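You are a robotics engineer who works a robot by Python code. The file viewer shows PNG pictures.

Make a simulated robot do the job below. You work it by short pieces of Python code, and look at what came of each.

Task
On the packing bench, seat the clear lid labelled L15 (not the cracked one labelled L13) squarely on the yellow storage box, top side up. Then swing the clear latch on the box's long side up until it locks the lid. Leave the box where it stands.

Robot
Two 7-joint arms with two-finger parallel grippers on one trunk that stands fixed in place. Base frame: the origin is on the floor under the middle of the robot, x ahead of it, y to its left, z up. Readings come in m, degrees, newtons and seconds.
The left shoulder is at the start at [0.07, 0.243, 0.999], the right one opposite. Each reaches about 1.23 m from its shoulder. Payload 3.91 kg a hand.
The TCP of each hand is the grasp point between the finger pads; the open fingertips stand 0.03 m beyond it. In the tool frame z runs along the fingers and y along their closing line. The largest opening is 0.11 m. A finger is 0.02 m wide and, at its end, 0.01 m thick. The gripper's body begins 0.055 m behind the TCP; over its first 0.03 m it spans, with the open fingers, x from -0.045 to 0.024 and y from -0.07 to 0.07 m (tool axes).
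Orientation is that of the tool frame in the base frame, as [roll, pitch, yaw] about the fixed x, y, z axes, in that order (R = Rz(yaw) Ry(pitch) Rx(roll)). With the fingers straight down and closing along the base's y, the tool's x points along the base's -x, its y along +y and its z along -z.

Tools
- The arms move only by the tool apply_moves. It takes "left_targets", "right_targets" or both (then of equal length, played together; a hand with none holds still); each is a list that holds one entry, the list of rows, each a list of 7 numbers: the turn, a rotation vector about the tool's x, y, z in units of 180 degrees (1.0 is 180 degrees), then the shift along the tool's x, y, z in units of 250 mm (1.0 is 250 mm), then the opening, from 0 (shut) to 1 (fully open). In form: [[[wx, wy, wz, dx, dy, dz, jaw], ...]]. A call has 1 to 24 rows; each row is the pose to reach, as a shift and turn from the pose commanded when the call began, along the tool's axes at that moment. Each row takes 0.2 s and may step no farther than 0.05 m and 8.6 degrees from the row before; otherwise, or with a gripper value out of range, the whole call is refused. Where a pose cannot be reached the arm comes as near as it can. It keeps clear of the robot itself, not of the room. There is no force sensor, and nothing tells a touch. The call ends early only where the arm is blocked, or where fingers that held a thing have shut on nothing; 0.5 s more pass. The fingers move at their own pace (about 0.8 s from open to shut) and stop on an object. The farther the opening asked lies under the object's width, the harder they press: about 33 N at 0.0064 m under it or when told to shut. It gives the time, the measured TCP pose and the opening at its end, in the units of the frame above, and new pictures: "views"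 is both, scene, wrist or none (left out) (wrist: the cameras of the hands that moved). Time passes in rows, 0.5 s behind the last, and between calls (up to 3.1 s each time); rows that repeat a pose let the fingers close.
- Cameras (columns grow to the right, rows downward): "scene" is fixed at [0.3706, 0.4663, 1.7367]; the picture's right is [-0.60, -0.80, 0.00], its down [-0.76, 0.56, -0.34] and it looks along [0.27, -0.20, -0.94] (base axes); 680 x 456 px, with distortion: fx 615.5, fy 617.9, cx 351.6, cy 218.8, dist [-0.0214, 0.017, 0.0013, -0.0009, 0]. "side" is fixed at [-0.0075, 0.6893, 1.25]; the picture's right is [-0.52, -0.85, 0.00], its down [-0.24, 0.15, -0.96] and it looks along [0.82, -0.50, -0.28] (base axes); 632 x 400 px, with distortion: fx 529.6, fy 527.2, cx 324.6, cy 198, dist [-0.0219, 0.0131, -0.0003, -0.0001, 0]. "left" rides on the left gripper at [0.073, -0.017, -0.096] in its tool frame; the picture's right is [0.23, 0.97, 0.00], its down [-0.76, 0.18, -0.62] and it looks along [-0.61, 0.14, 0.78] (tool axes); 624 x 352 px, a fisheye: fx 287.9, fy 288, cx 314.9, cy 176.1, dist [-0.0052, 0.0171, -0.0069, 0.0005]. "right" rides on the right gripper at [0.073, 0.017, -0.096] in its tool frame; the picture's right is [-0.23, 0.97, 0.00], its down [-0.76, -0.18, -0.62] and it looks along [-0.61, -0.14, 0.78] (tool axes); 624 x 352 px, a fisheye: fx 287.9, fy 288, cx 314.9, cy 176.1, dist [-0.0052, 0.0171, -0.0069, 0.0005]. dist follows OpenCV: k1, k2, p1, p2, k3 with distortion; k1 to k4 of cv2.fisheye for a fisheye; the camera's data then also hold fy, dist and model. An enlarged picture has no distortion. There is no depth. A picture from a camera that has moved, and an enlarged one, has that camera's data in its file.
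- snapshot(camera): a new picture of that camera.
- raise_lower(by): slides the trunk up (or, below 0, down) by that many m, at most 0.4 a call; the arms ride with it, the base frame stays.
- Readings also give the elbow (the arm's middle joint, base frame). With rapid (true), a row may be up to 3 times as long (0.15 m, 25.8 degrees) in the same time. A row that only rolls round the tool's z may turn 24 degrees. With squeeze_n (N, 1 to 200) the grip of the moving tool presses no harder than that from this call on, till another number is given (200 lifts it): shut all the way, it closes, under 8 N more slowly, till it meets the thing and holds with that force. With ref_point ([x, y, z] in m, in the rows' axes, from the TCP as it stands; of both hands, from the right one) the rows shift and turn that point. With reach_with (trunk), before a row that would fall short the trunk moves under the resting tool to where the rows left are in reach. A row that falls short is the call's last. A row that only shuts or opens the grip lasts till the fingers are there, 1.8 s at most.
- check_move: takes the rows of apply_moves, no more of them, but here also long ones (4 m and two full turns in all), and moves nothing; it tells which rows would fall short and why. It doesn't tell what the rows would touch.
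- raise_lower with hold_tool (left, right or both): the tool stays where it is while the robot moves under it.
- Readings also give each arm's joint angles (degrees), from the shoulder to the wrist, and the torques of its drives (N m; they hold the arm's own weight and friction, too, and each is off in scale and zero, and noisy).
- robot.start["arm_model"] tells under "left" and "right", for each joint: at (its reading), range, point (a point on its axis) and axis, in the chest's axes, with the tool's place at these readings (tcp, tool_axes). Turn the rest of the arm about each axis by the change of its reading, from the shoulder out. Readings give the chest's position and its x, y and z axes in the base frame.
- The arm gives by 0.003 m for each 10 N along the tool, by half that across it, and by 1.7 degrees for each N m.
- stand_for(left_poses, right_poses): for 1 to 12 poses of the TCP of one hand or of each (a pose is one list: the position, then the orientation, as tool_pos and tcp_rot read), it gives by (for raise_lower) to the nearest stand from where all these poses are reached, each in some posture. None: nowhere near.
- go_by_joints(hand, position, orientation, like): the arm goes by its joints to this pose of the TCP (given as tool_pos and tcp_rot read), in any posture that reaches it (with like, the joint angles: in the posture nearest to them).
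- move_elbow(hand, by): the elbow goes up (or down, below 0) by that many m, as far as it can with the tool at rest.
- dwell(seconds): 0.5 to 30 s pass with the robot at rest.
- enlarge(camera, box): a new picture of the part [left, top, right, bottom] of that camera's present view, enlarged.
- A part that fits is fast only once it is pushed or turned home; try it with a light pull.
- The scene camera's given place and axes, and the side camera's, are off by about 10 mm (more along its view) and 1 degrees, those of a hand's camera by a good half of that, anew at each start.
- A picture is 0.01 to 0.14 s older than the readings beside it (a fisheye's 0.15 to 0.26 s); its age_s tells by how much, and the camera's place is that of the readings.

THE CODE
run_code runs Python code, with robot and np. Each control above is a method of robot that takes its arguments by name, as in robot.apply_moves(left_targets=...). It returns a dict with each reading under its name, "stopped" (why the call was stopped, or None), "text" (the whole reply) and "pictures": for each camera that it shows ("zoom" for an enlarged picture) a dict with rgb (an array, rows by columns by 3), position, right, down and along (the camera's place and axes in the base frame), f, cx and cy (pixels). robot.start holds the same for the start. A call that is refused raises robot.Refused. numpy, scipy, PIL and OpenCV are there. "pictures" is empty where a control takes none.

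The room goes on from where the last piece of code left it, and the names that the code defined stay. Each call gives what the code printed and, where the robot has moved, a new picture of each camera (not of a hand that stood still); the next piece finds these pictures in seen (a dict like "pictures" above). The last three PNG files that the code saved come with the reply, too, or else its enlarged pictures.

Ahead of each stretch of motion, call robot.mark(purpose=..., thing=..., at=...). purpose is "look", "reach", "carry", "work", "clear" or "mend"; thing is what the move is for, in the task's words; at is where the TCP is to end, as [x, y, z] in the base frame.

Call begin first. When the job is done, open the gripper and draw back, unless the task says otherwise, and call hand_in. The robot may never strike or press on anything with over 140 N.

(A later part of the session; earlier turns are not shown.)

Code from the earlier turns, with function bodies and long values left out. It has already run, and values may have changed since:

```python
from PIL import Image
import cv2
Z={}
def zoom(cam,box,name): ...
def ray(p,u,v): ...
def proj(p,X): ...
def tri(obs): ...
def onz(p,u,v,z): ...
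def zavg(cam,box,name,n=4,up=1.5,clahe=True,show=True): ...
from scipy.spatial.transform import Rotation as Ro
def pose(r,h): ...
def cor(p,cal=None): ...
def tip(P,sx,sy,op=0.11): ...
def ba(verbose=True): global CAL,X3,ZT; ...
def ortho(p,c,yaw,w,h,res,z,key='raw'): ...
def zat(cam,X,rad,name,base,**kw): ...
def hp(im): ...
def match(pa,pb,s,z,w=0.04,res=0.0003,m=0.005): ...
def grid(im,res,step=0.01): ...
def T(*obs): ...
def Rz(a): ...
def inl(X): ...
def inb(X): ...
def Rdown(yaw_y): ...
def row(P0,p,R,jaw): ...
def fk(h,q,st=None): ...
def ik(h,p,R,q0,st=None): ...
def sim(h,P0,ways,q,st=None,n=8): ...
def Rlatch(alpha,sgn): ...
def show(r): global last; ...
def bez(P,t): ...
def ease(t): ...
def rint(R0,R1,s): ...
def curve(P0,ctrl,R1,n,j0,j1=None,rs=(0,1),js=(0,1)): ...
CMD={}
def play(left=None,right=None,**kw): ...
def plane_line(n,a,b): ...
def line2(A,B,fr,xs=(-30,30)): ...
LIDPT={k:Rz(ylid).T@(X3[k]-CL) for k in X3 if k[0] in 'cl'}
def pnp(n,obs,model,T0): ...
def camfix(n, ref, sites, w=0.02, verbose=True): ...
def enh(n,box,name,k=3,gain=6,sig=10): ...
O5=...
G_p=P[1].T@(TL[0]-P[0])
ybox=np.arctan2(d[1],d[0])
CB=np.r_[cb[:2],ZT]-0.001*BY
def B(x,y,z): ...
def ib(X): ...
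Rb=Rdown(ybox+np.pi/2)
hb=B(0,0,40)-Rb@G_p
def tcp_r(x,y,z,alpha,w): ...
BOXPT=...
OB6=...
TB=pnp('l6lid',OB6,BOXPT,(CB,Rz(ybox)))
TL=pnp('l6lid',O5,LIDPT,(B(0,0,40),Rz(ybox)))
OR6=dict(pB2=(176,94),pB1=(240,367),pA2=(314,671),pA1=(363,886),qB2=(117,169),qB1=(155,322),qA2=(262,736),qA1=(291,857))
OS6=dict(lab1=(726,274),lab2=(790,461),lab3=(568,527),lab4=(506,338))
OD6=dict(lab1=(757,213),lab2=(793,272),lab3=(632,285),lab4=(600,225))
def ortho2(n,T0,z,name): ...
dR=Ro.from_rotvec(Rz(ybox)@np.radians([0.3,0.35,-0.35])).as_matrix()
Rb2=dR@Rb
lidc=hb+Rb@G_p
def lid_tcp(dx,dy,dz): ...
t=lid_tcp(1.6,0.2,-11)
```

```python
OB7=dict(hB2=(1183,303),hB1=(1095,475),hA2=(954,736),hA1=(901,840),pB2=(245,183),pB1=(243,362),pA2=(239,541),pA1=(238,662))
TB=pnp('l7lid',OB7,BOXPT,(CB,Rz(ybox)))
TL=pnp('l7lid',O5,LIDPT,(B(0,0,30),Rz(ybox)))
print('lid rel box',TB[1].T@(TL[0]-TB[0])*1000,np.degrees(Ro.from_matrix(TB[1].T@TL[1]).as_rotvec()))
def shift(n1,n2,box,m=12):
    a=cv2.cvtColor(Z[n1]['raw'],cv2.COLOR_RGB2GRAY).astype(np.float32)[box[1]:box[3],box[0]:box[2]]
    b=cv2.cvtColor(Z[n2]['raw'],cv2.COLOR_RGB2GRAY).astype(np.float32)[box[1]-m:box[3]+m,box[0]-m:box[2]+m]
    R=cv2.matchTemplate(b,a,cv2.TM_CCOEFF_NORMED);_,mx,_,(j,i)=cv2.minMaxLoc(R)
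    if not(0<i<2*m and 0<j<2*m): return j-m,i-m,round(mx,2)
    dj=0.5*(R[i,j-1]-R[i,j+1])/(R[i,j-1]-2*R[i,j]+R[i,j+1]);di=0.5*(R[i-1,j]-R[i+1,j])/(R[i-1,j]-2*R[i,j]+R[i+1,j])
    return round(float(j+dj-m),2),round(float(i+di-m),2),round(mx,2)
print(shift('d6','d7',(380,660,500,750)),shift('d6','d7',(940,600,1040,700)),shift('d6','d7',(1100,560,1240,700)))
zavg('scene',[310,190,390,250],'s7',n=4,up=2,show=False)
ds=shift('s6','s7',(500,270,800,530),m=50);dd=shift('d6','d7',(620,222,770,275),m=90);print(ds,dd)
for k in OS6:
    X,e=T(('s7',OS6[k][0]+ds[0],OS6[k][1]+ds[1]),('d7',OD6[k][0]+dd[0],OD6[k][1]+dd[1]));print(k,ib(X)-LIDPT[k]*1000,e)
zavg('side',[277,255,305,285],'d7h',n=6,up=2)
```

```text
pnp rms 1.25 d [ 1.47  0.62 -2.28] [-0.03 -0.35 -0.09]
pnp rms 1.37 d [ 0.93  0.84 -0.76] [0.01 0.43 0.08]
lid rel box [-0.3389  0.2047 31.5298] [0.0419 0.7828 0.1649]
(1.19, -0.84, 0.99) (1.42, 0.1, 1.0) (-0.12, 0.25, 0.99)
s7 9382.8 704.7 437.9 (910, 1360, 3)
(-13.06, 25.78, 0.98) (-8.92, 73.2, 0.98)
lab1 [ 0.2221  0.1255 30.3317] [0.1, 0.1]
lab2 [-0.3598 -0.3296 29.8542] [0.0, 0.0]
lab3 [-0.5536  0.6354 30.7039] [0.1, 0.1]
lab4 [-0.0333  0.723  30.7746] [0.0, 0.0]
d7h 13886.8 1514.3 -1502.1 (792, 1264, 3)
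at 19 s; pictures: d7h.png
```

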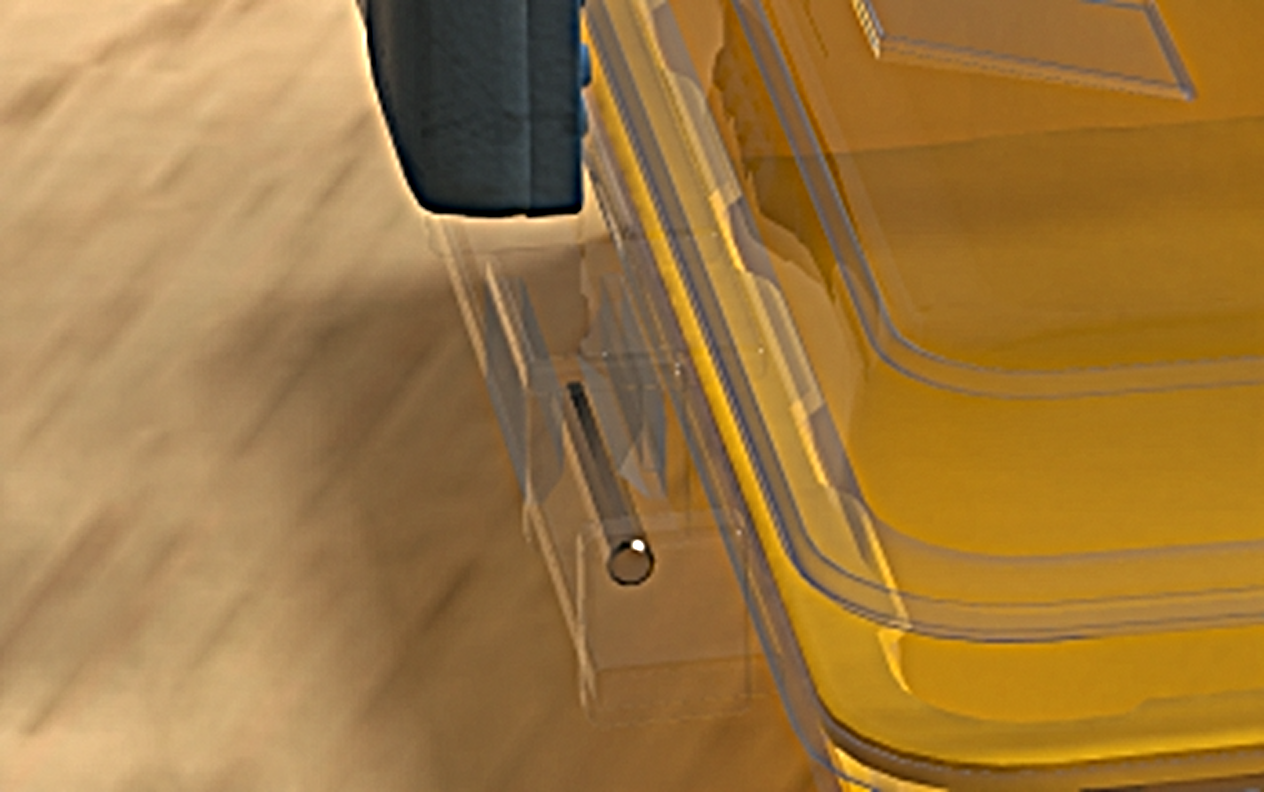

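```python
def section(n,x,y0,y1,z0,z1,name,res=0.025,gain=5,sig=25,T0=None,gray=True):
    q=cor(Z[n]);ys=np.arange(y0,y1,res*np.sign(y1-y0));zs=np.arange(z1,z0,-res)
    a,b=np.meshgrid(ys,zs);T0=T0 or (CB,Rz(ybox))
    X=T0[0]+np.stack([0*a+x,a,b],-1)/1000@T0[1].T
    uv=proj(q,X.reshape(-1,3)).reshape(*a.shape,2).astype(np.float32)
    im=cv2.remap(Z[n]['raw'].astype(np.float32),uv[...,0],uv[...,1],cv2.INTER_CUBIC)
    bl=cv2.GaussianBlur(im,(0,0),sig)
    im=np.clip((128+gain*(im-bl)).mean(2,keepdims=True).repeat(3,2) if gray else im+gain*(im-bl),0,255).astype(np.uint8)
    st=2 if res<0.04 else 5
    for y in range(int(min(y0,y1)),int(max(y0,y1))+1):
        if y%st==0:
            u=int(abs(y-y0)/res);cv2.line(im,(u,0),(u,10),(255,0,0));cv2.putText(im,str(y),(u-10,24),0,0.4,(255,0,0))
    for z in range(int(z0),int(z1)+1):
        if z%st==0:
            v=int((z1-z)/res);cv2.line(im,(0,v),(10,v),(255,0,0));cv2.putText(im,str(z),(12,v+4),0,0.4,(255,0,0))
    Image.fromarray(im).save(name+'.png');return im
zavg('side',[284,263,298,280],'d7h2',n=12,up=2,show=False)
section('d7h2',-42.8,66,42,22,44,'sec1');
zavg('left',[415,78,460,128],'l7h',n=8,up=2)
zavg('side',[342,252,366,282],'d7l',n=12,up=2)
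```

```text
d7h2 16261.0 1665.3 -1872.7 (792, 1264, 3)
l7h 4655.6 -1571.3 1941.9 (1248, 1248, 3)
d7l 13886.8 -138.5 -1421.5 (792, 1264, 3)
at 19 s; pictures: sec1.png, l7h.png, d7l.png
```

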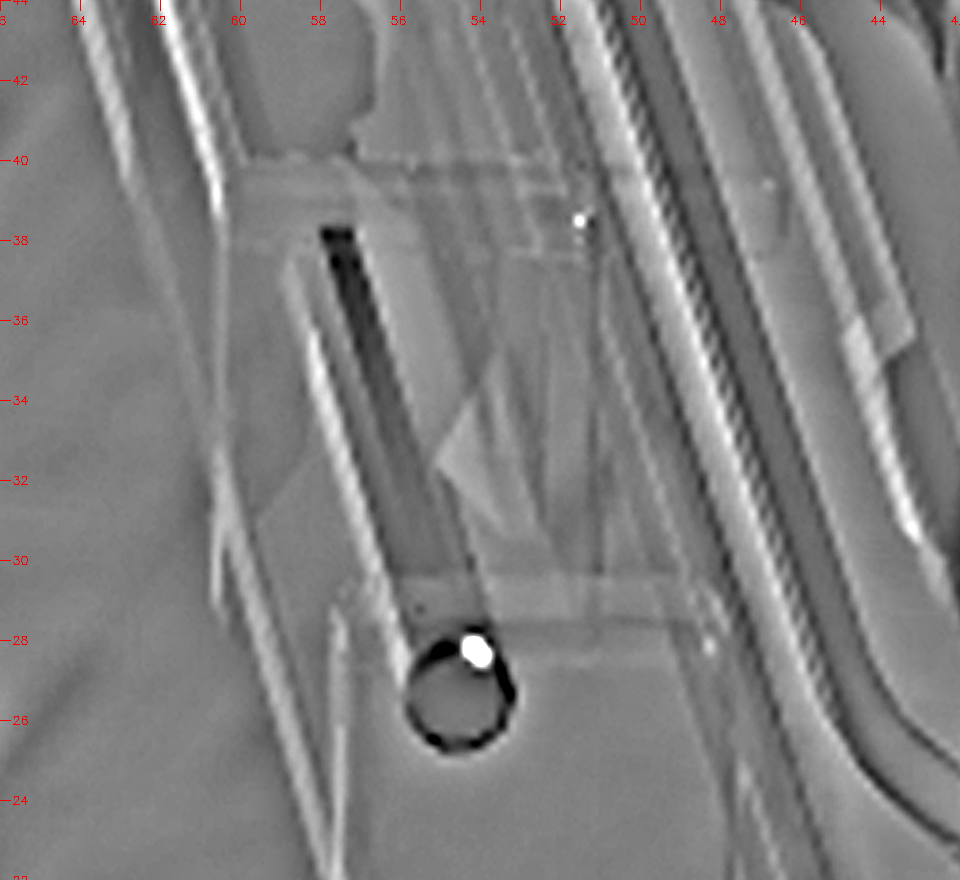

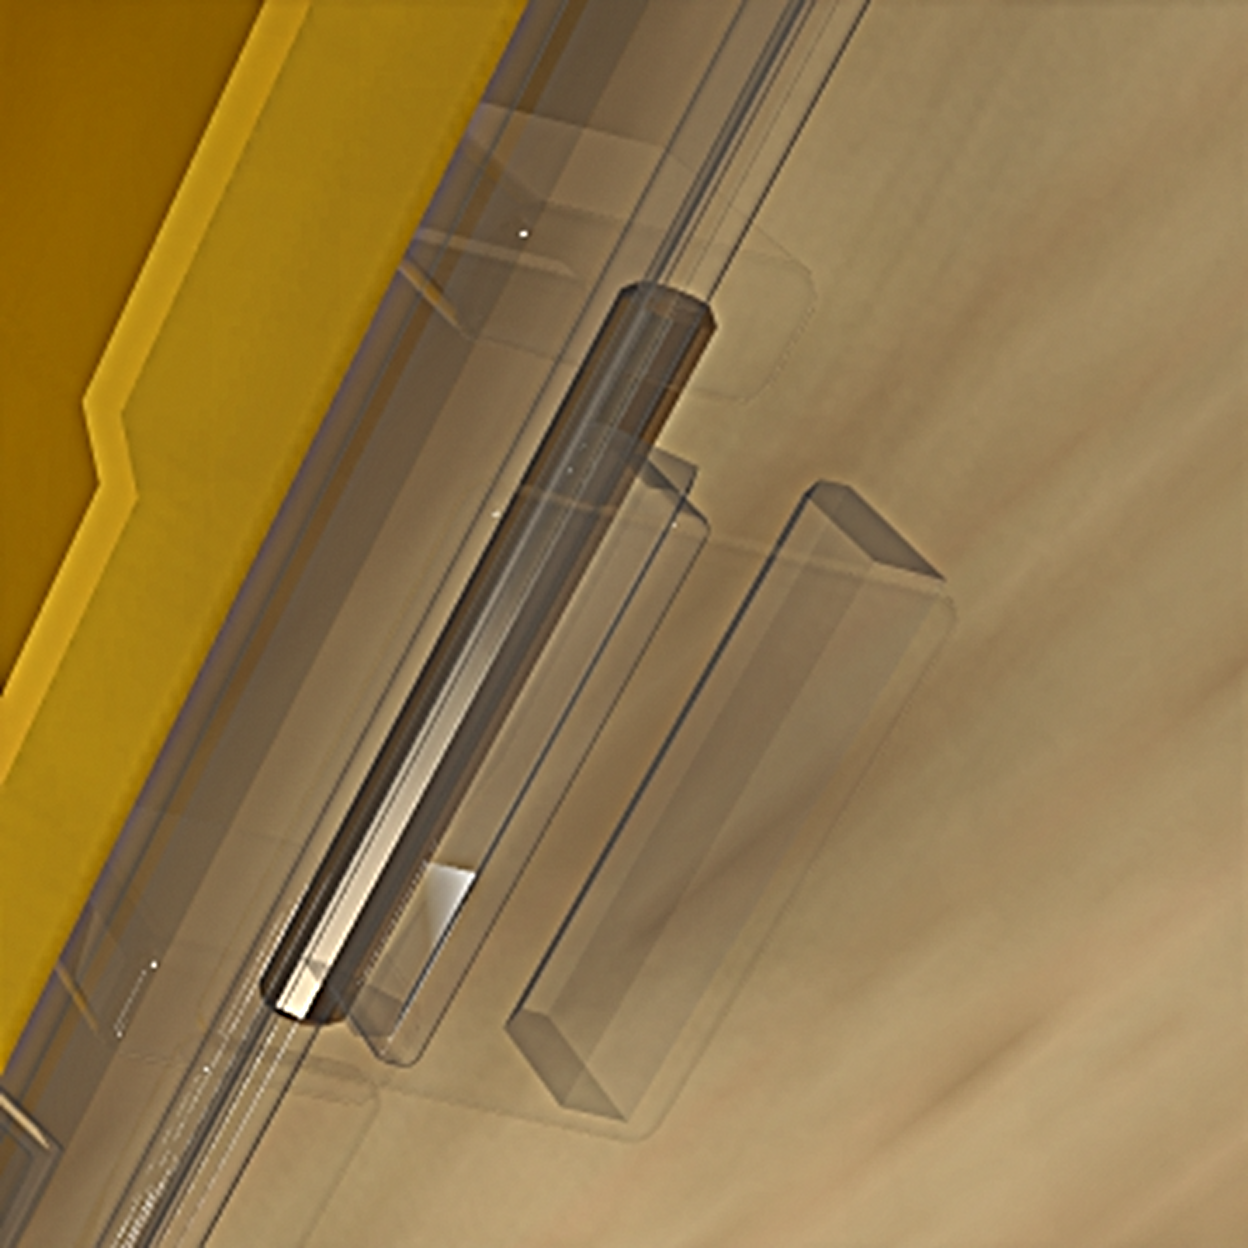

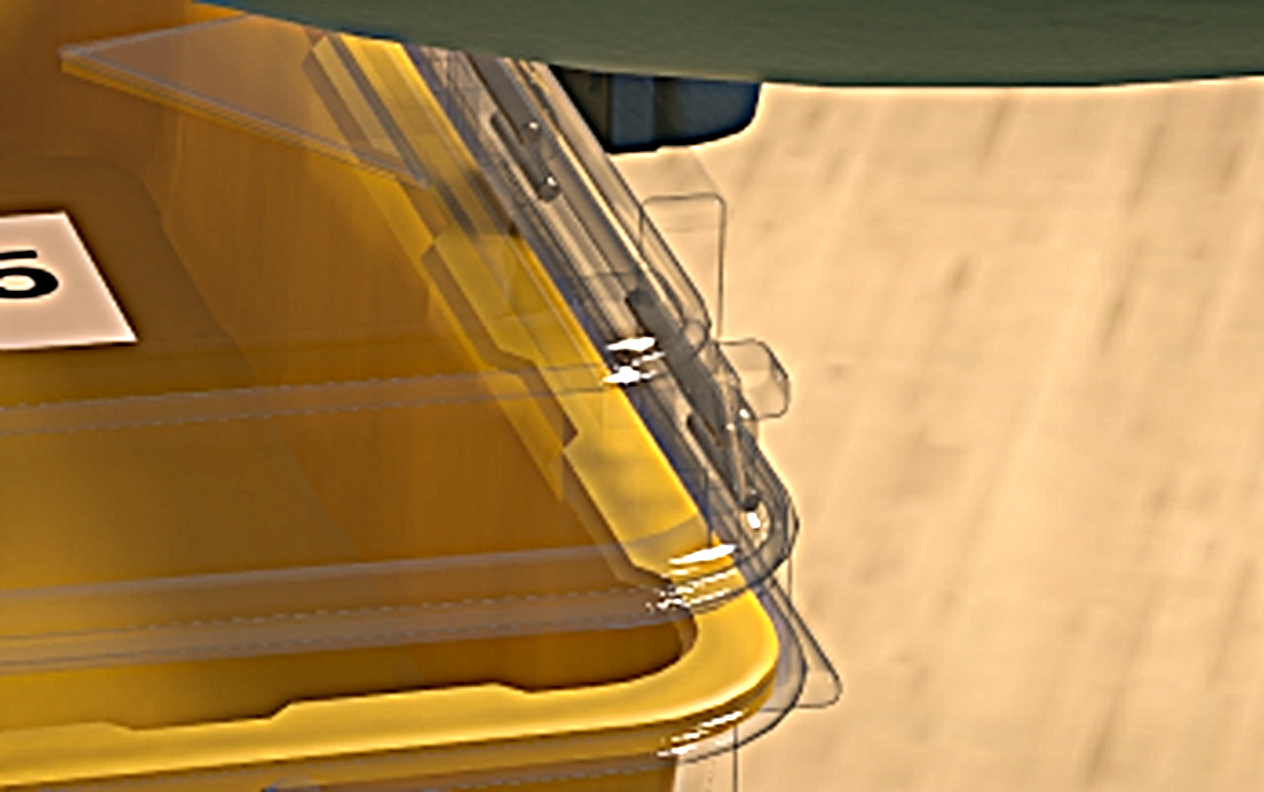

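```python
t=lid_tcp(1.8,-0.2,-19.2)
robot.mark(purpose='carry',thing='clear lid L15',at=list(map(float,t)))
r=play(left=curve(CMD['left'],[lid_tcp(1.8,-0.2,-12),t],Rb2,6,0))
def look(i):
    zavg('left',[175,60,450,260],f'l{i}lid',n=4,up=2)
    zavg('right',[285,0,400,115],f'r{i}',n=4,up=2,show=False)
    zavg('side',[275,236,370,302],f'd{i}',n=4,up=2)
    zavg('scene',[310,190,390,250],f's{i}',n=4,up=2,show=False)
    zavg('side',[284,263,298,280],f'd{i}h2',n=12,up=2,show=False)
    section(f'd{i}h2',-42.8,66,42,20,40,'sec1')
    print('box',shift('d6',f'd{i}',(380,660,500,750),20),shift('d6',f'd{i}',(940,600,1040,700),20))
    ds=shift('s6',f's{i}',(500,270,800,530),m=80);dd=shift('d6',f'd{i}',(620,222,770,275),m=150);print(ds,dd)
    print('lid',np.mean([ib(T((f's{i}',OS6[k][0]+ds[0],OS6[k][1]+ds[1]),(f'd{i}',OD6[k][0]+dd[0],OD6[k][1]+dd[1]))[0])-LIDPT[k]*1000 for k in OS6],0))
look(8)
```

```text
left err mm [-0.6 -1.3  3.8] deg [ 0.16 -0.43  0.21]
stopped None
time 20.0
left_tool_pos [0.668, 0.2759, 0.9398]
left_tcp_rot [179.4, 0.0, 159.9]
left_opening 0.1028
left_elbow [0.38, 0.6845, 1.1989]
left_joint angles [99.0, 58.6, -103.5, 119.6, 90.2, -83.0, 40.4]
left_joint torques [33.71, -3.06, 12.37, -2.07, -0.36, 0.36, 0.02]
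right_tool_pos [0.6375, 0.103, 0.9856]
right_tcp_rot [125.0, 0.0, 159.9]
right_opening 0.0555
right_elbow [0.4891, -0.5167, 0.9569]
right_joint angles [62.7, 34.0, -67.2, 125.4, -120.2, 54.7, -73.0]
right_joint torques [42.09, 2.98, 20.75, 4.63, -0.22, -0.47, -0.08]
chest position [0.0108, 0.0014, 1.1567]
l8lid 1132.2 637.1 703.3 (1248, 1248, 3)
r8 2448.2 340.9 1777.5 (1248, 1248, 3)
d8 6309.0 657.1 -454.3 (792, 1264, 3)
s8 9382.8 704.7 437.9 (910, 1360, 3)
d8h2 16261.0 1665.3 -1872.7 (792, 1264, 3)
box (3.93, -1.03, 0.99) (3.56, -0.49, 1.0)
(-0.59, 35.23, 0.95) (0.14, 103.0, 0.87)
lid [ 0.1188 -0.9364 26.0911]
at 20 s; pictures: scene, left, side, l8lid.png, d8.png, sec1.png
```

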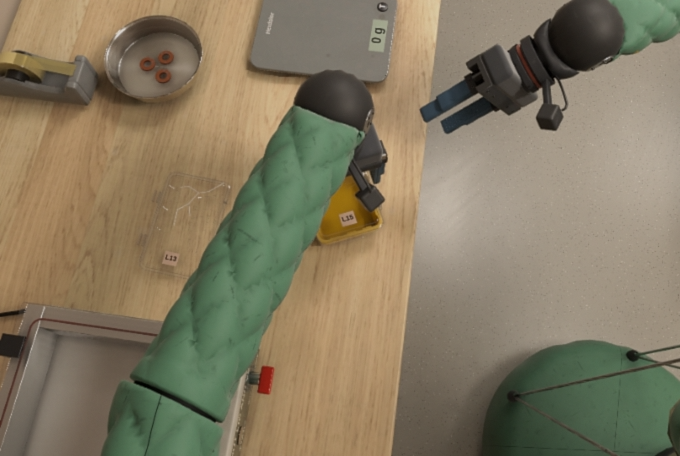

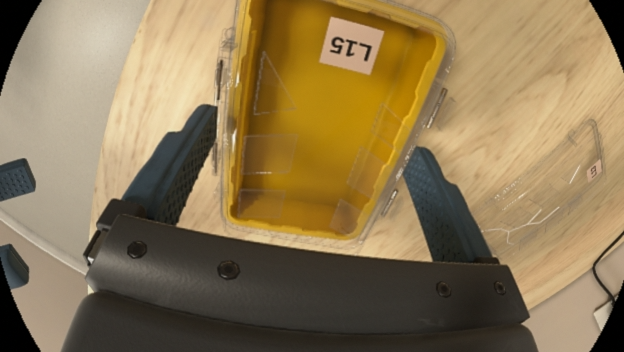

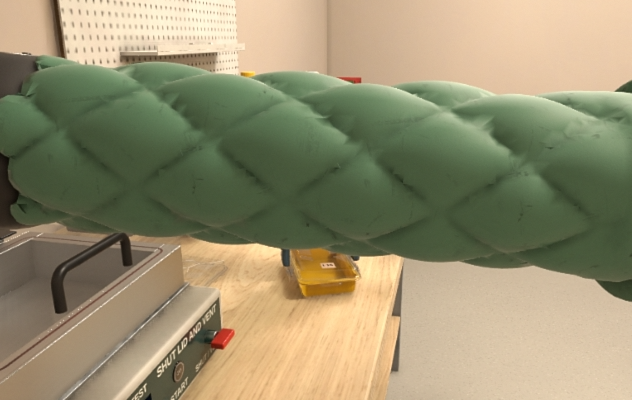

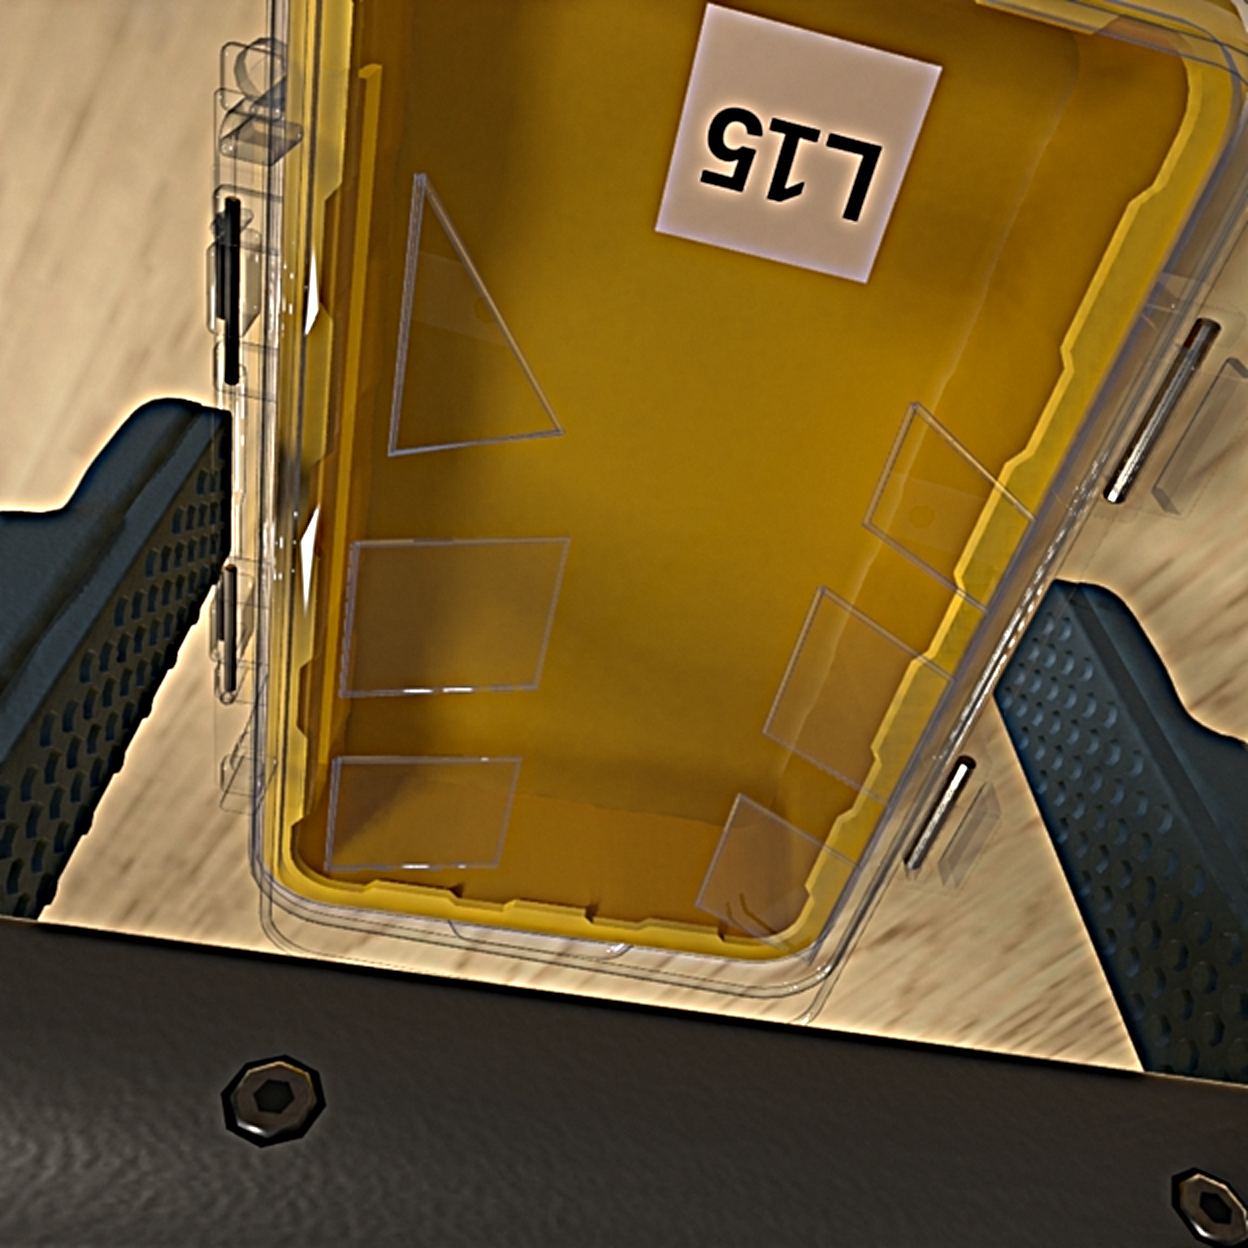

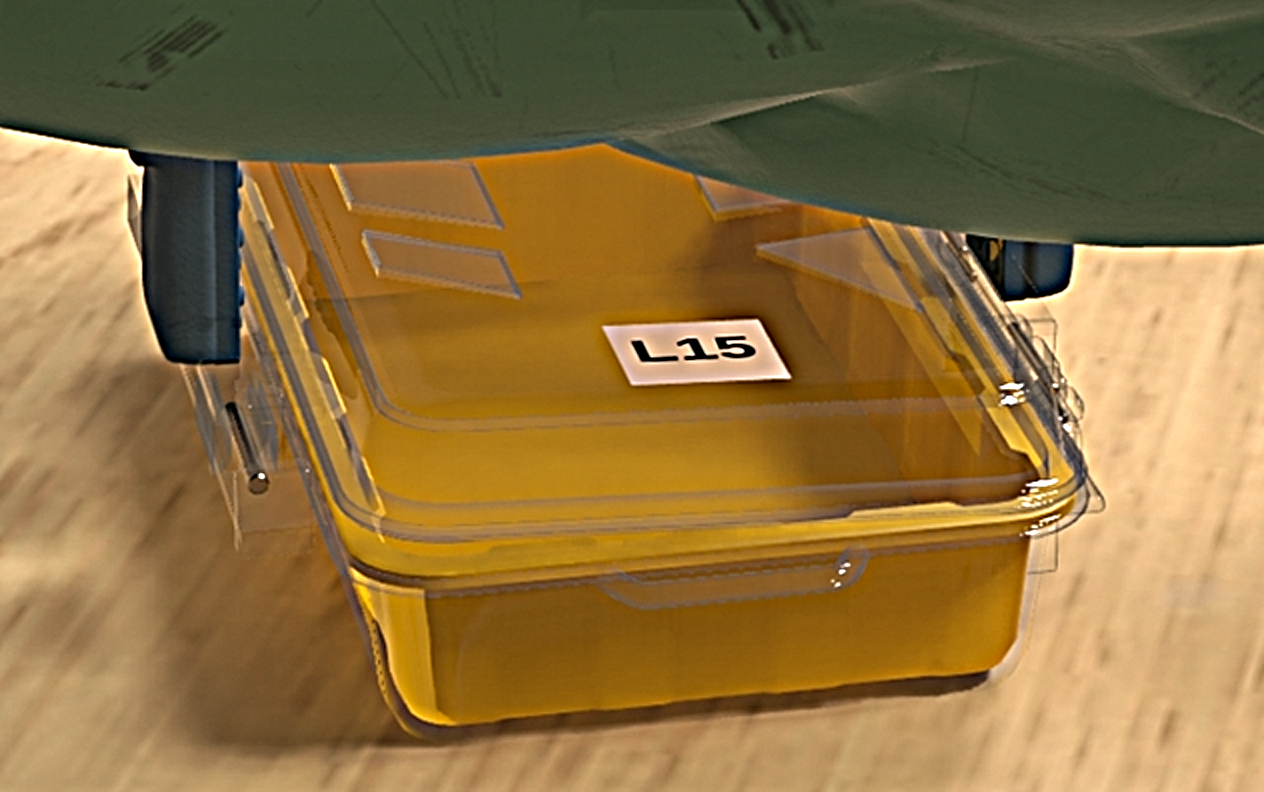

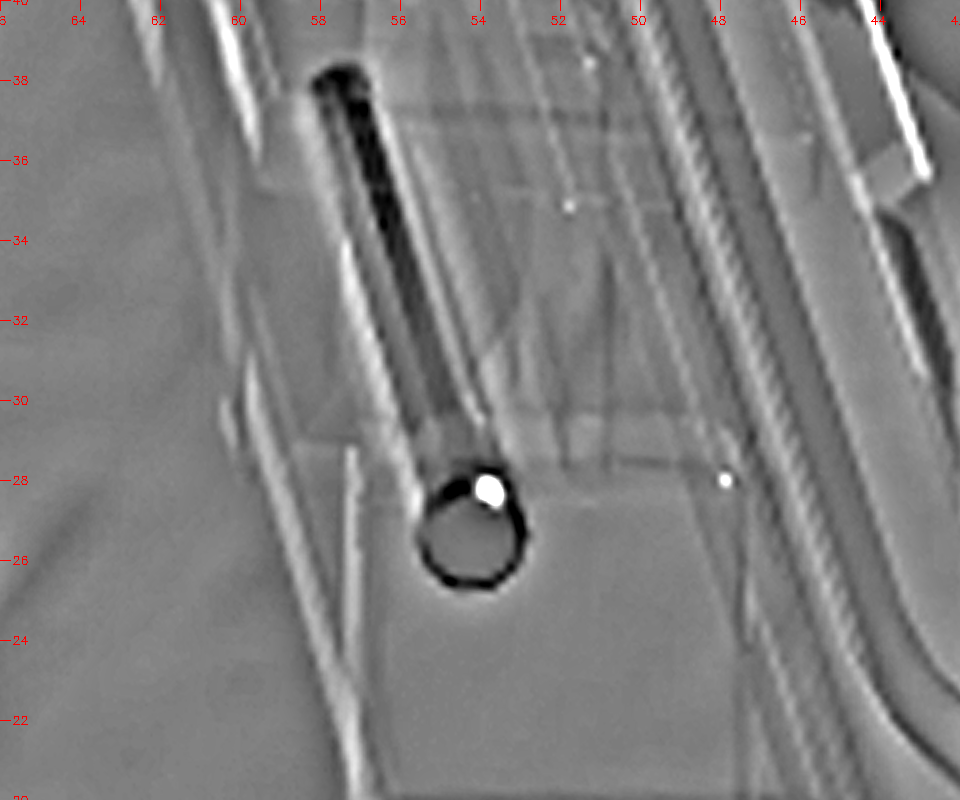

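```python
t0=CMD['left'][0]
up=B(0,0,88);pp=B(0.5,28,83)
robot.mark(purpose='reach',thing='top of lid L15, to press it home',at=list(map(float,pp)))
w=[(t0+[0,0,0.002],Rb2,0),(t0+[0,0,0.003],Rb2,1),(t0+[0,0,0.003],Rb2,1),(t0+[0,0,0.007],Rb2,1),(t0+[0,0,0.017],Rb2,1),(t0+[0,0,0.028],Rb,1)]
w+=[(B(-1,1,90),Rb,0.8),(B(0,5,91),Rb,0.55),(B(0,11,91),Rb,0.3),(B(0.5,18,90),Rb,0.1),(B(0.5,24,88),Rb,0),(B(0.5,27,85),Rb,0),(pp,Rb,0)]
r=play(left=w,squeeze_n=200)
look(9)
```

```text
left err mm [ 0.7 -0.4 -0.8] deg [0.03 0.09 0.26]
stopped None
time 23.5
left_tool_pos [0.6796, 0.3031, 0.9619]
left_tcp_rot [180.0, -0.1, 160.3]
left_opening 0.0001
left_elbow [0.363, 0.6968, 1.2041]
left_joint angles [100.3, 60.6, -102.4, 117.9, 92.5, -84.5, 36.9]
left_joint torques [36.58, -2.91, 15.34, -3.45, 0.24, 0.36, -0.24]
right_tool_pos [0.6373, 0.103, 0.9859]
right_tcp_rot [125.0, 0.0, 159.9]
right_opening 0.0555
right_elbow [0.4961, -0.5165, 0.9601]
right_joint angles [62.6, 34.0, -67.2, 125.5, -120.3, 54.6, -73.0]
right_joint torques [41.23, 3.32, 19.24, 4.23, -0.18, -0.68, -0.14]
chest position [0.0101, 0.0022, 1.1576]
l9lid 1132.2 637.1 703.3 (1248, 1248, 3)
r9 2448.2 340.9 1777.5 (1248, 1248, 3)
d9 6309.0 657.1 -454.3 (792, 1264, 3)
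s9 9382.8 704.7 437.9 (910, 1360, 3)
d9h2 16261.0 1665.3 -1872.7 (792, 1264, 3)
box (2.03, -1.09, 1.0) (1.84, -0.3, 1.0)
(-28.51, 33.54, 0.94) (-21.3, 83.3, 0.59)
lid [-0.0062  1.7886 29.1161]
at 24 s; pictures: scene, left, side, l9lid.png, d9.png, sec1.png
```

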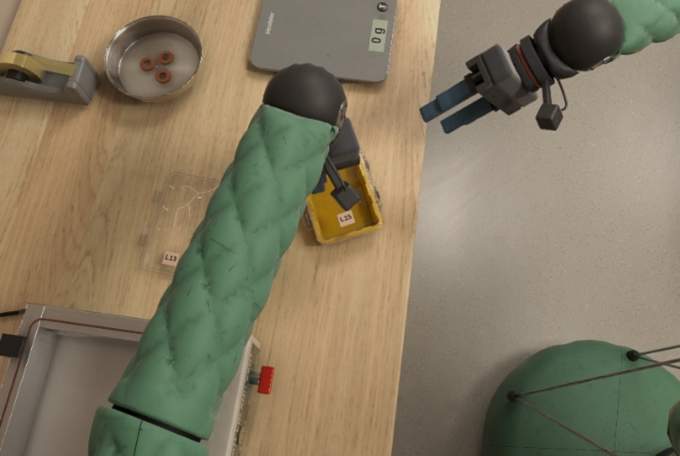

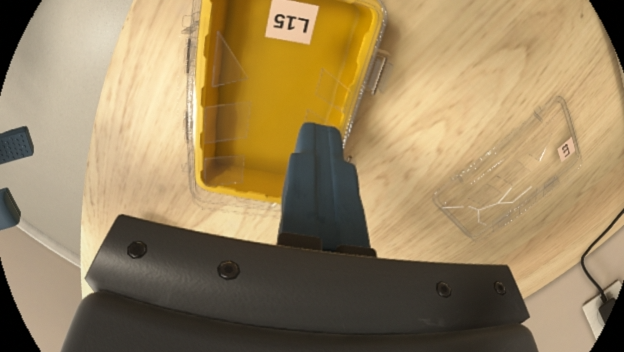

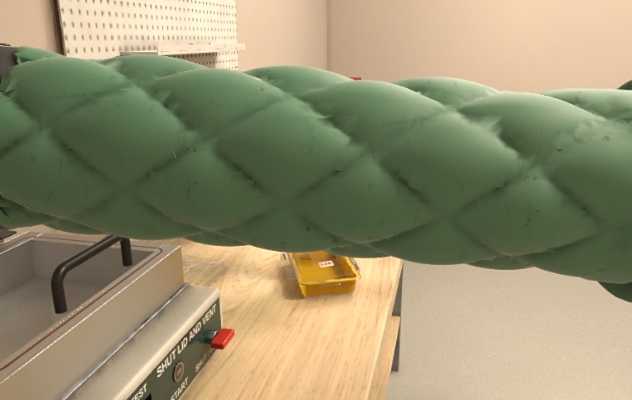

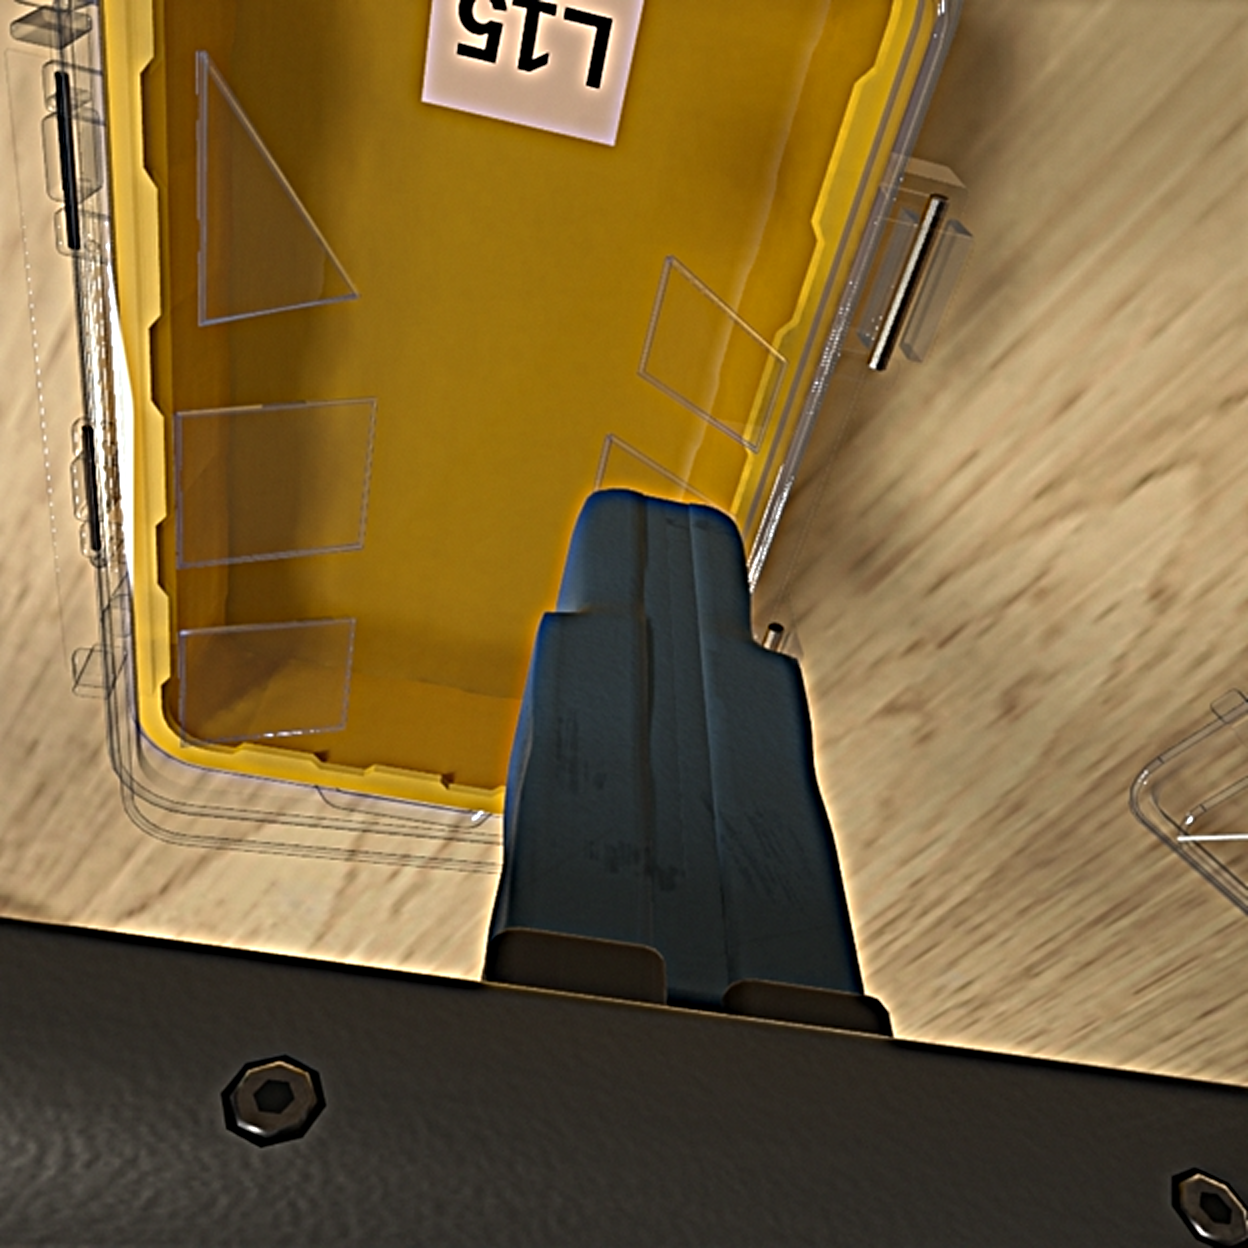

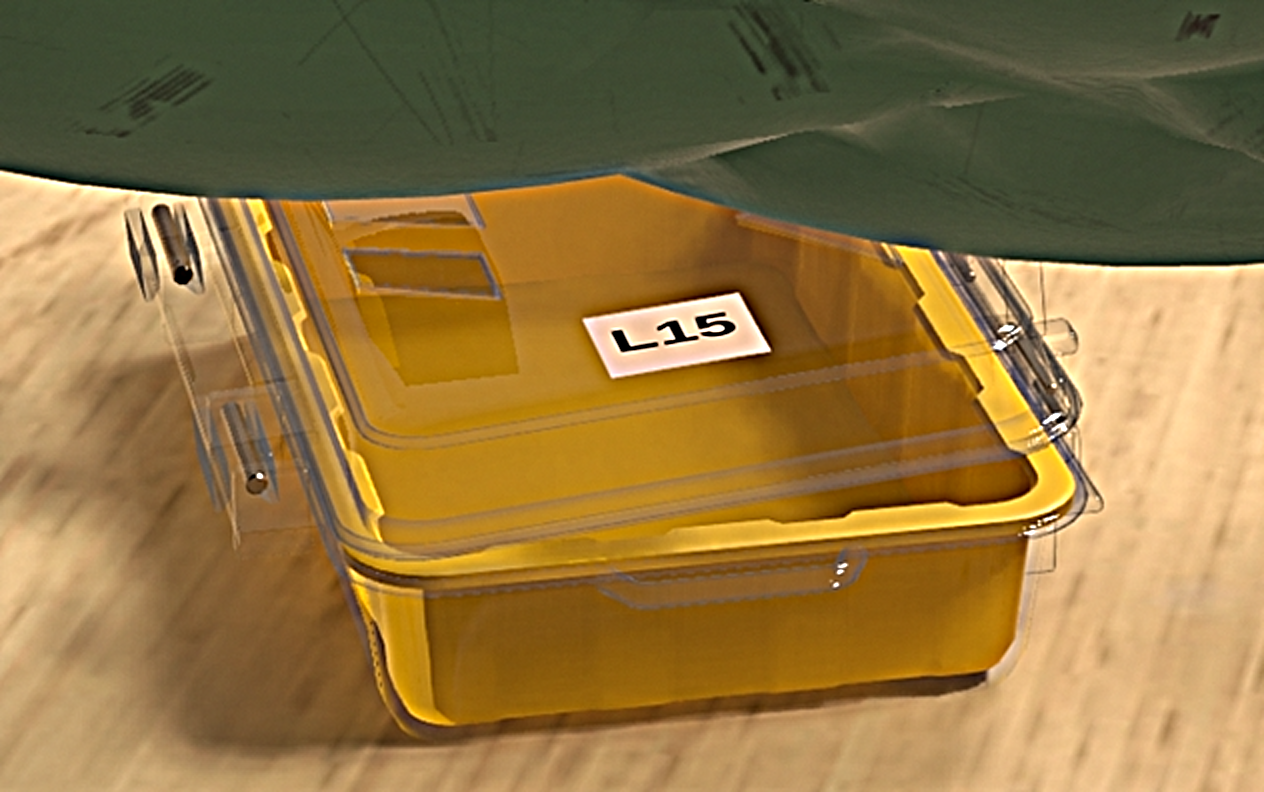

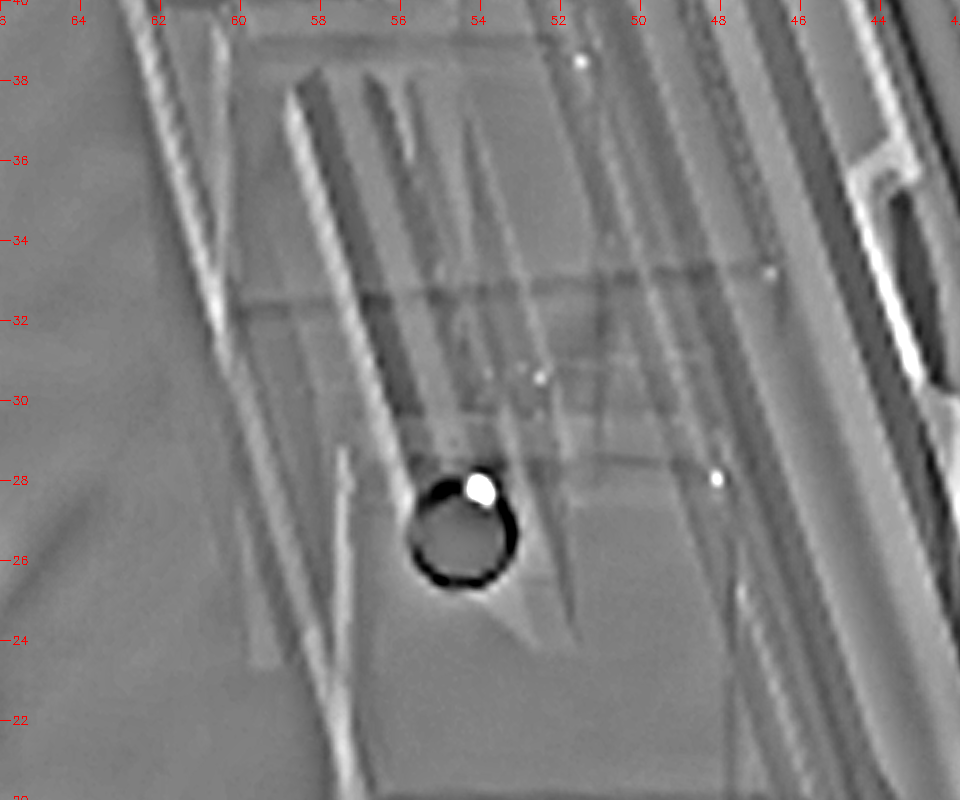

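```python
pr=B(0,14,68)
robot.mark(purpose='work',thing='lid L15: press it home and hold it down',at=list(map(float,pr)))
w=[(B(0.3,25,82.8),Rb,0),(B(0,20,82),Rb,0),(B(0,16.5,80.5),Rb,0),(B(0,15.3,78),Rb,0),(B(0,14.6,75),Rb,0),(B(0,14.1,72),Rb,0),(B(0,14,69.5),Rb,0),(pr,Rb,0)]
r=play(left=w)
look(10)
zavg('right',[280,0,350,105],'r10l',n=6,up=2)
```

```text
left err mm [-1.2  0.2  5.9] deg [ 0.   -0.    0.26]
stopped None
time 25.3
left_tool_pos [0.6724, 0.2907, 0.9536]
left_tcp_rot [180.0, 0.0, 160.3]
left_opening 0.0001
left_elbow [0.3735, 0.6911, 1.2005]
left_joint angles [99.2, 59.7, -102.3, 118.6, 91.6, -83.8, 38.5]
left_joint torques [28.1, -4.45, 10.48, -3.3, -0.07, 0.84, -0.32]
right_tool_pos [0.6372, 0.1041, 0.9879]
right_tcp_rot [125.0, 0.0, 159.9]
right_opening 0.0555
right_elbow [0.4917, -0.5168, 0.9561]
right_joint angles [62.6, 34.0, -67.2, 125.3, -120.3, 54.6, -73.1]
right_joint torques [41.56, 3.19, 20.12, 4.39, -0.04, -0.69, 0.01]
chest position [0.0098, 0.0024, 1.1598]
l10lid 1132.2 637.1 703.3 (1248, 1248, 3)
r10 2448.2 340.9 1777.5 (1248, 1248, 3)
d10 6309.0 657.1 -454.3 (792, 1264, 3)
s10 9382.8 704.7 437.9 (910, 1360, 3)
d10h2 16261.0 1665.3 -1872.7 (792, 1264, 3)
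box (1.36, -1.22, 0.99) (1.24, -0.24, 1.0)
(-10.38, 45.41, 0.94) (-7.21, 117.79, 0.98)
lid [ 0.1688 -0.0114 24.1661]
r10l 2754.8 622.9 1942.3 (1248, 1248, 3)
at 25 s; pictures: scene, left, side, d10.png, sec1.png, r10l.png
```

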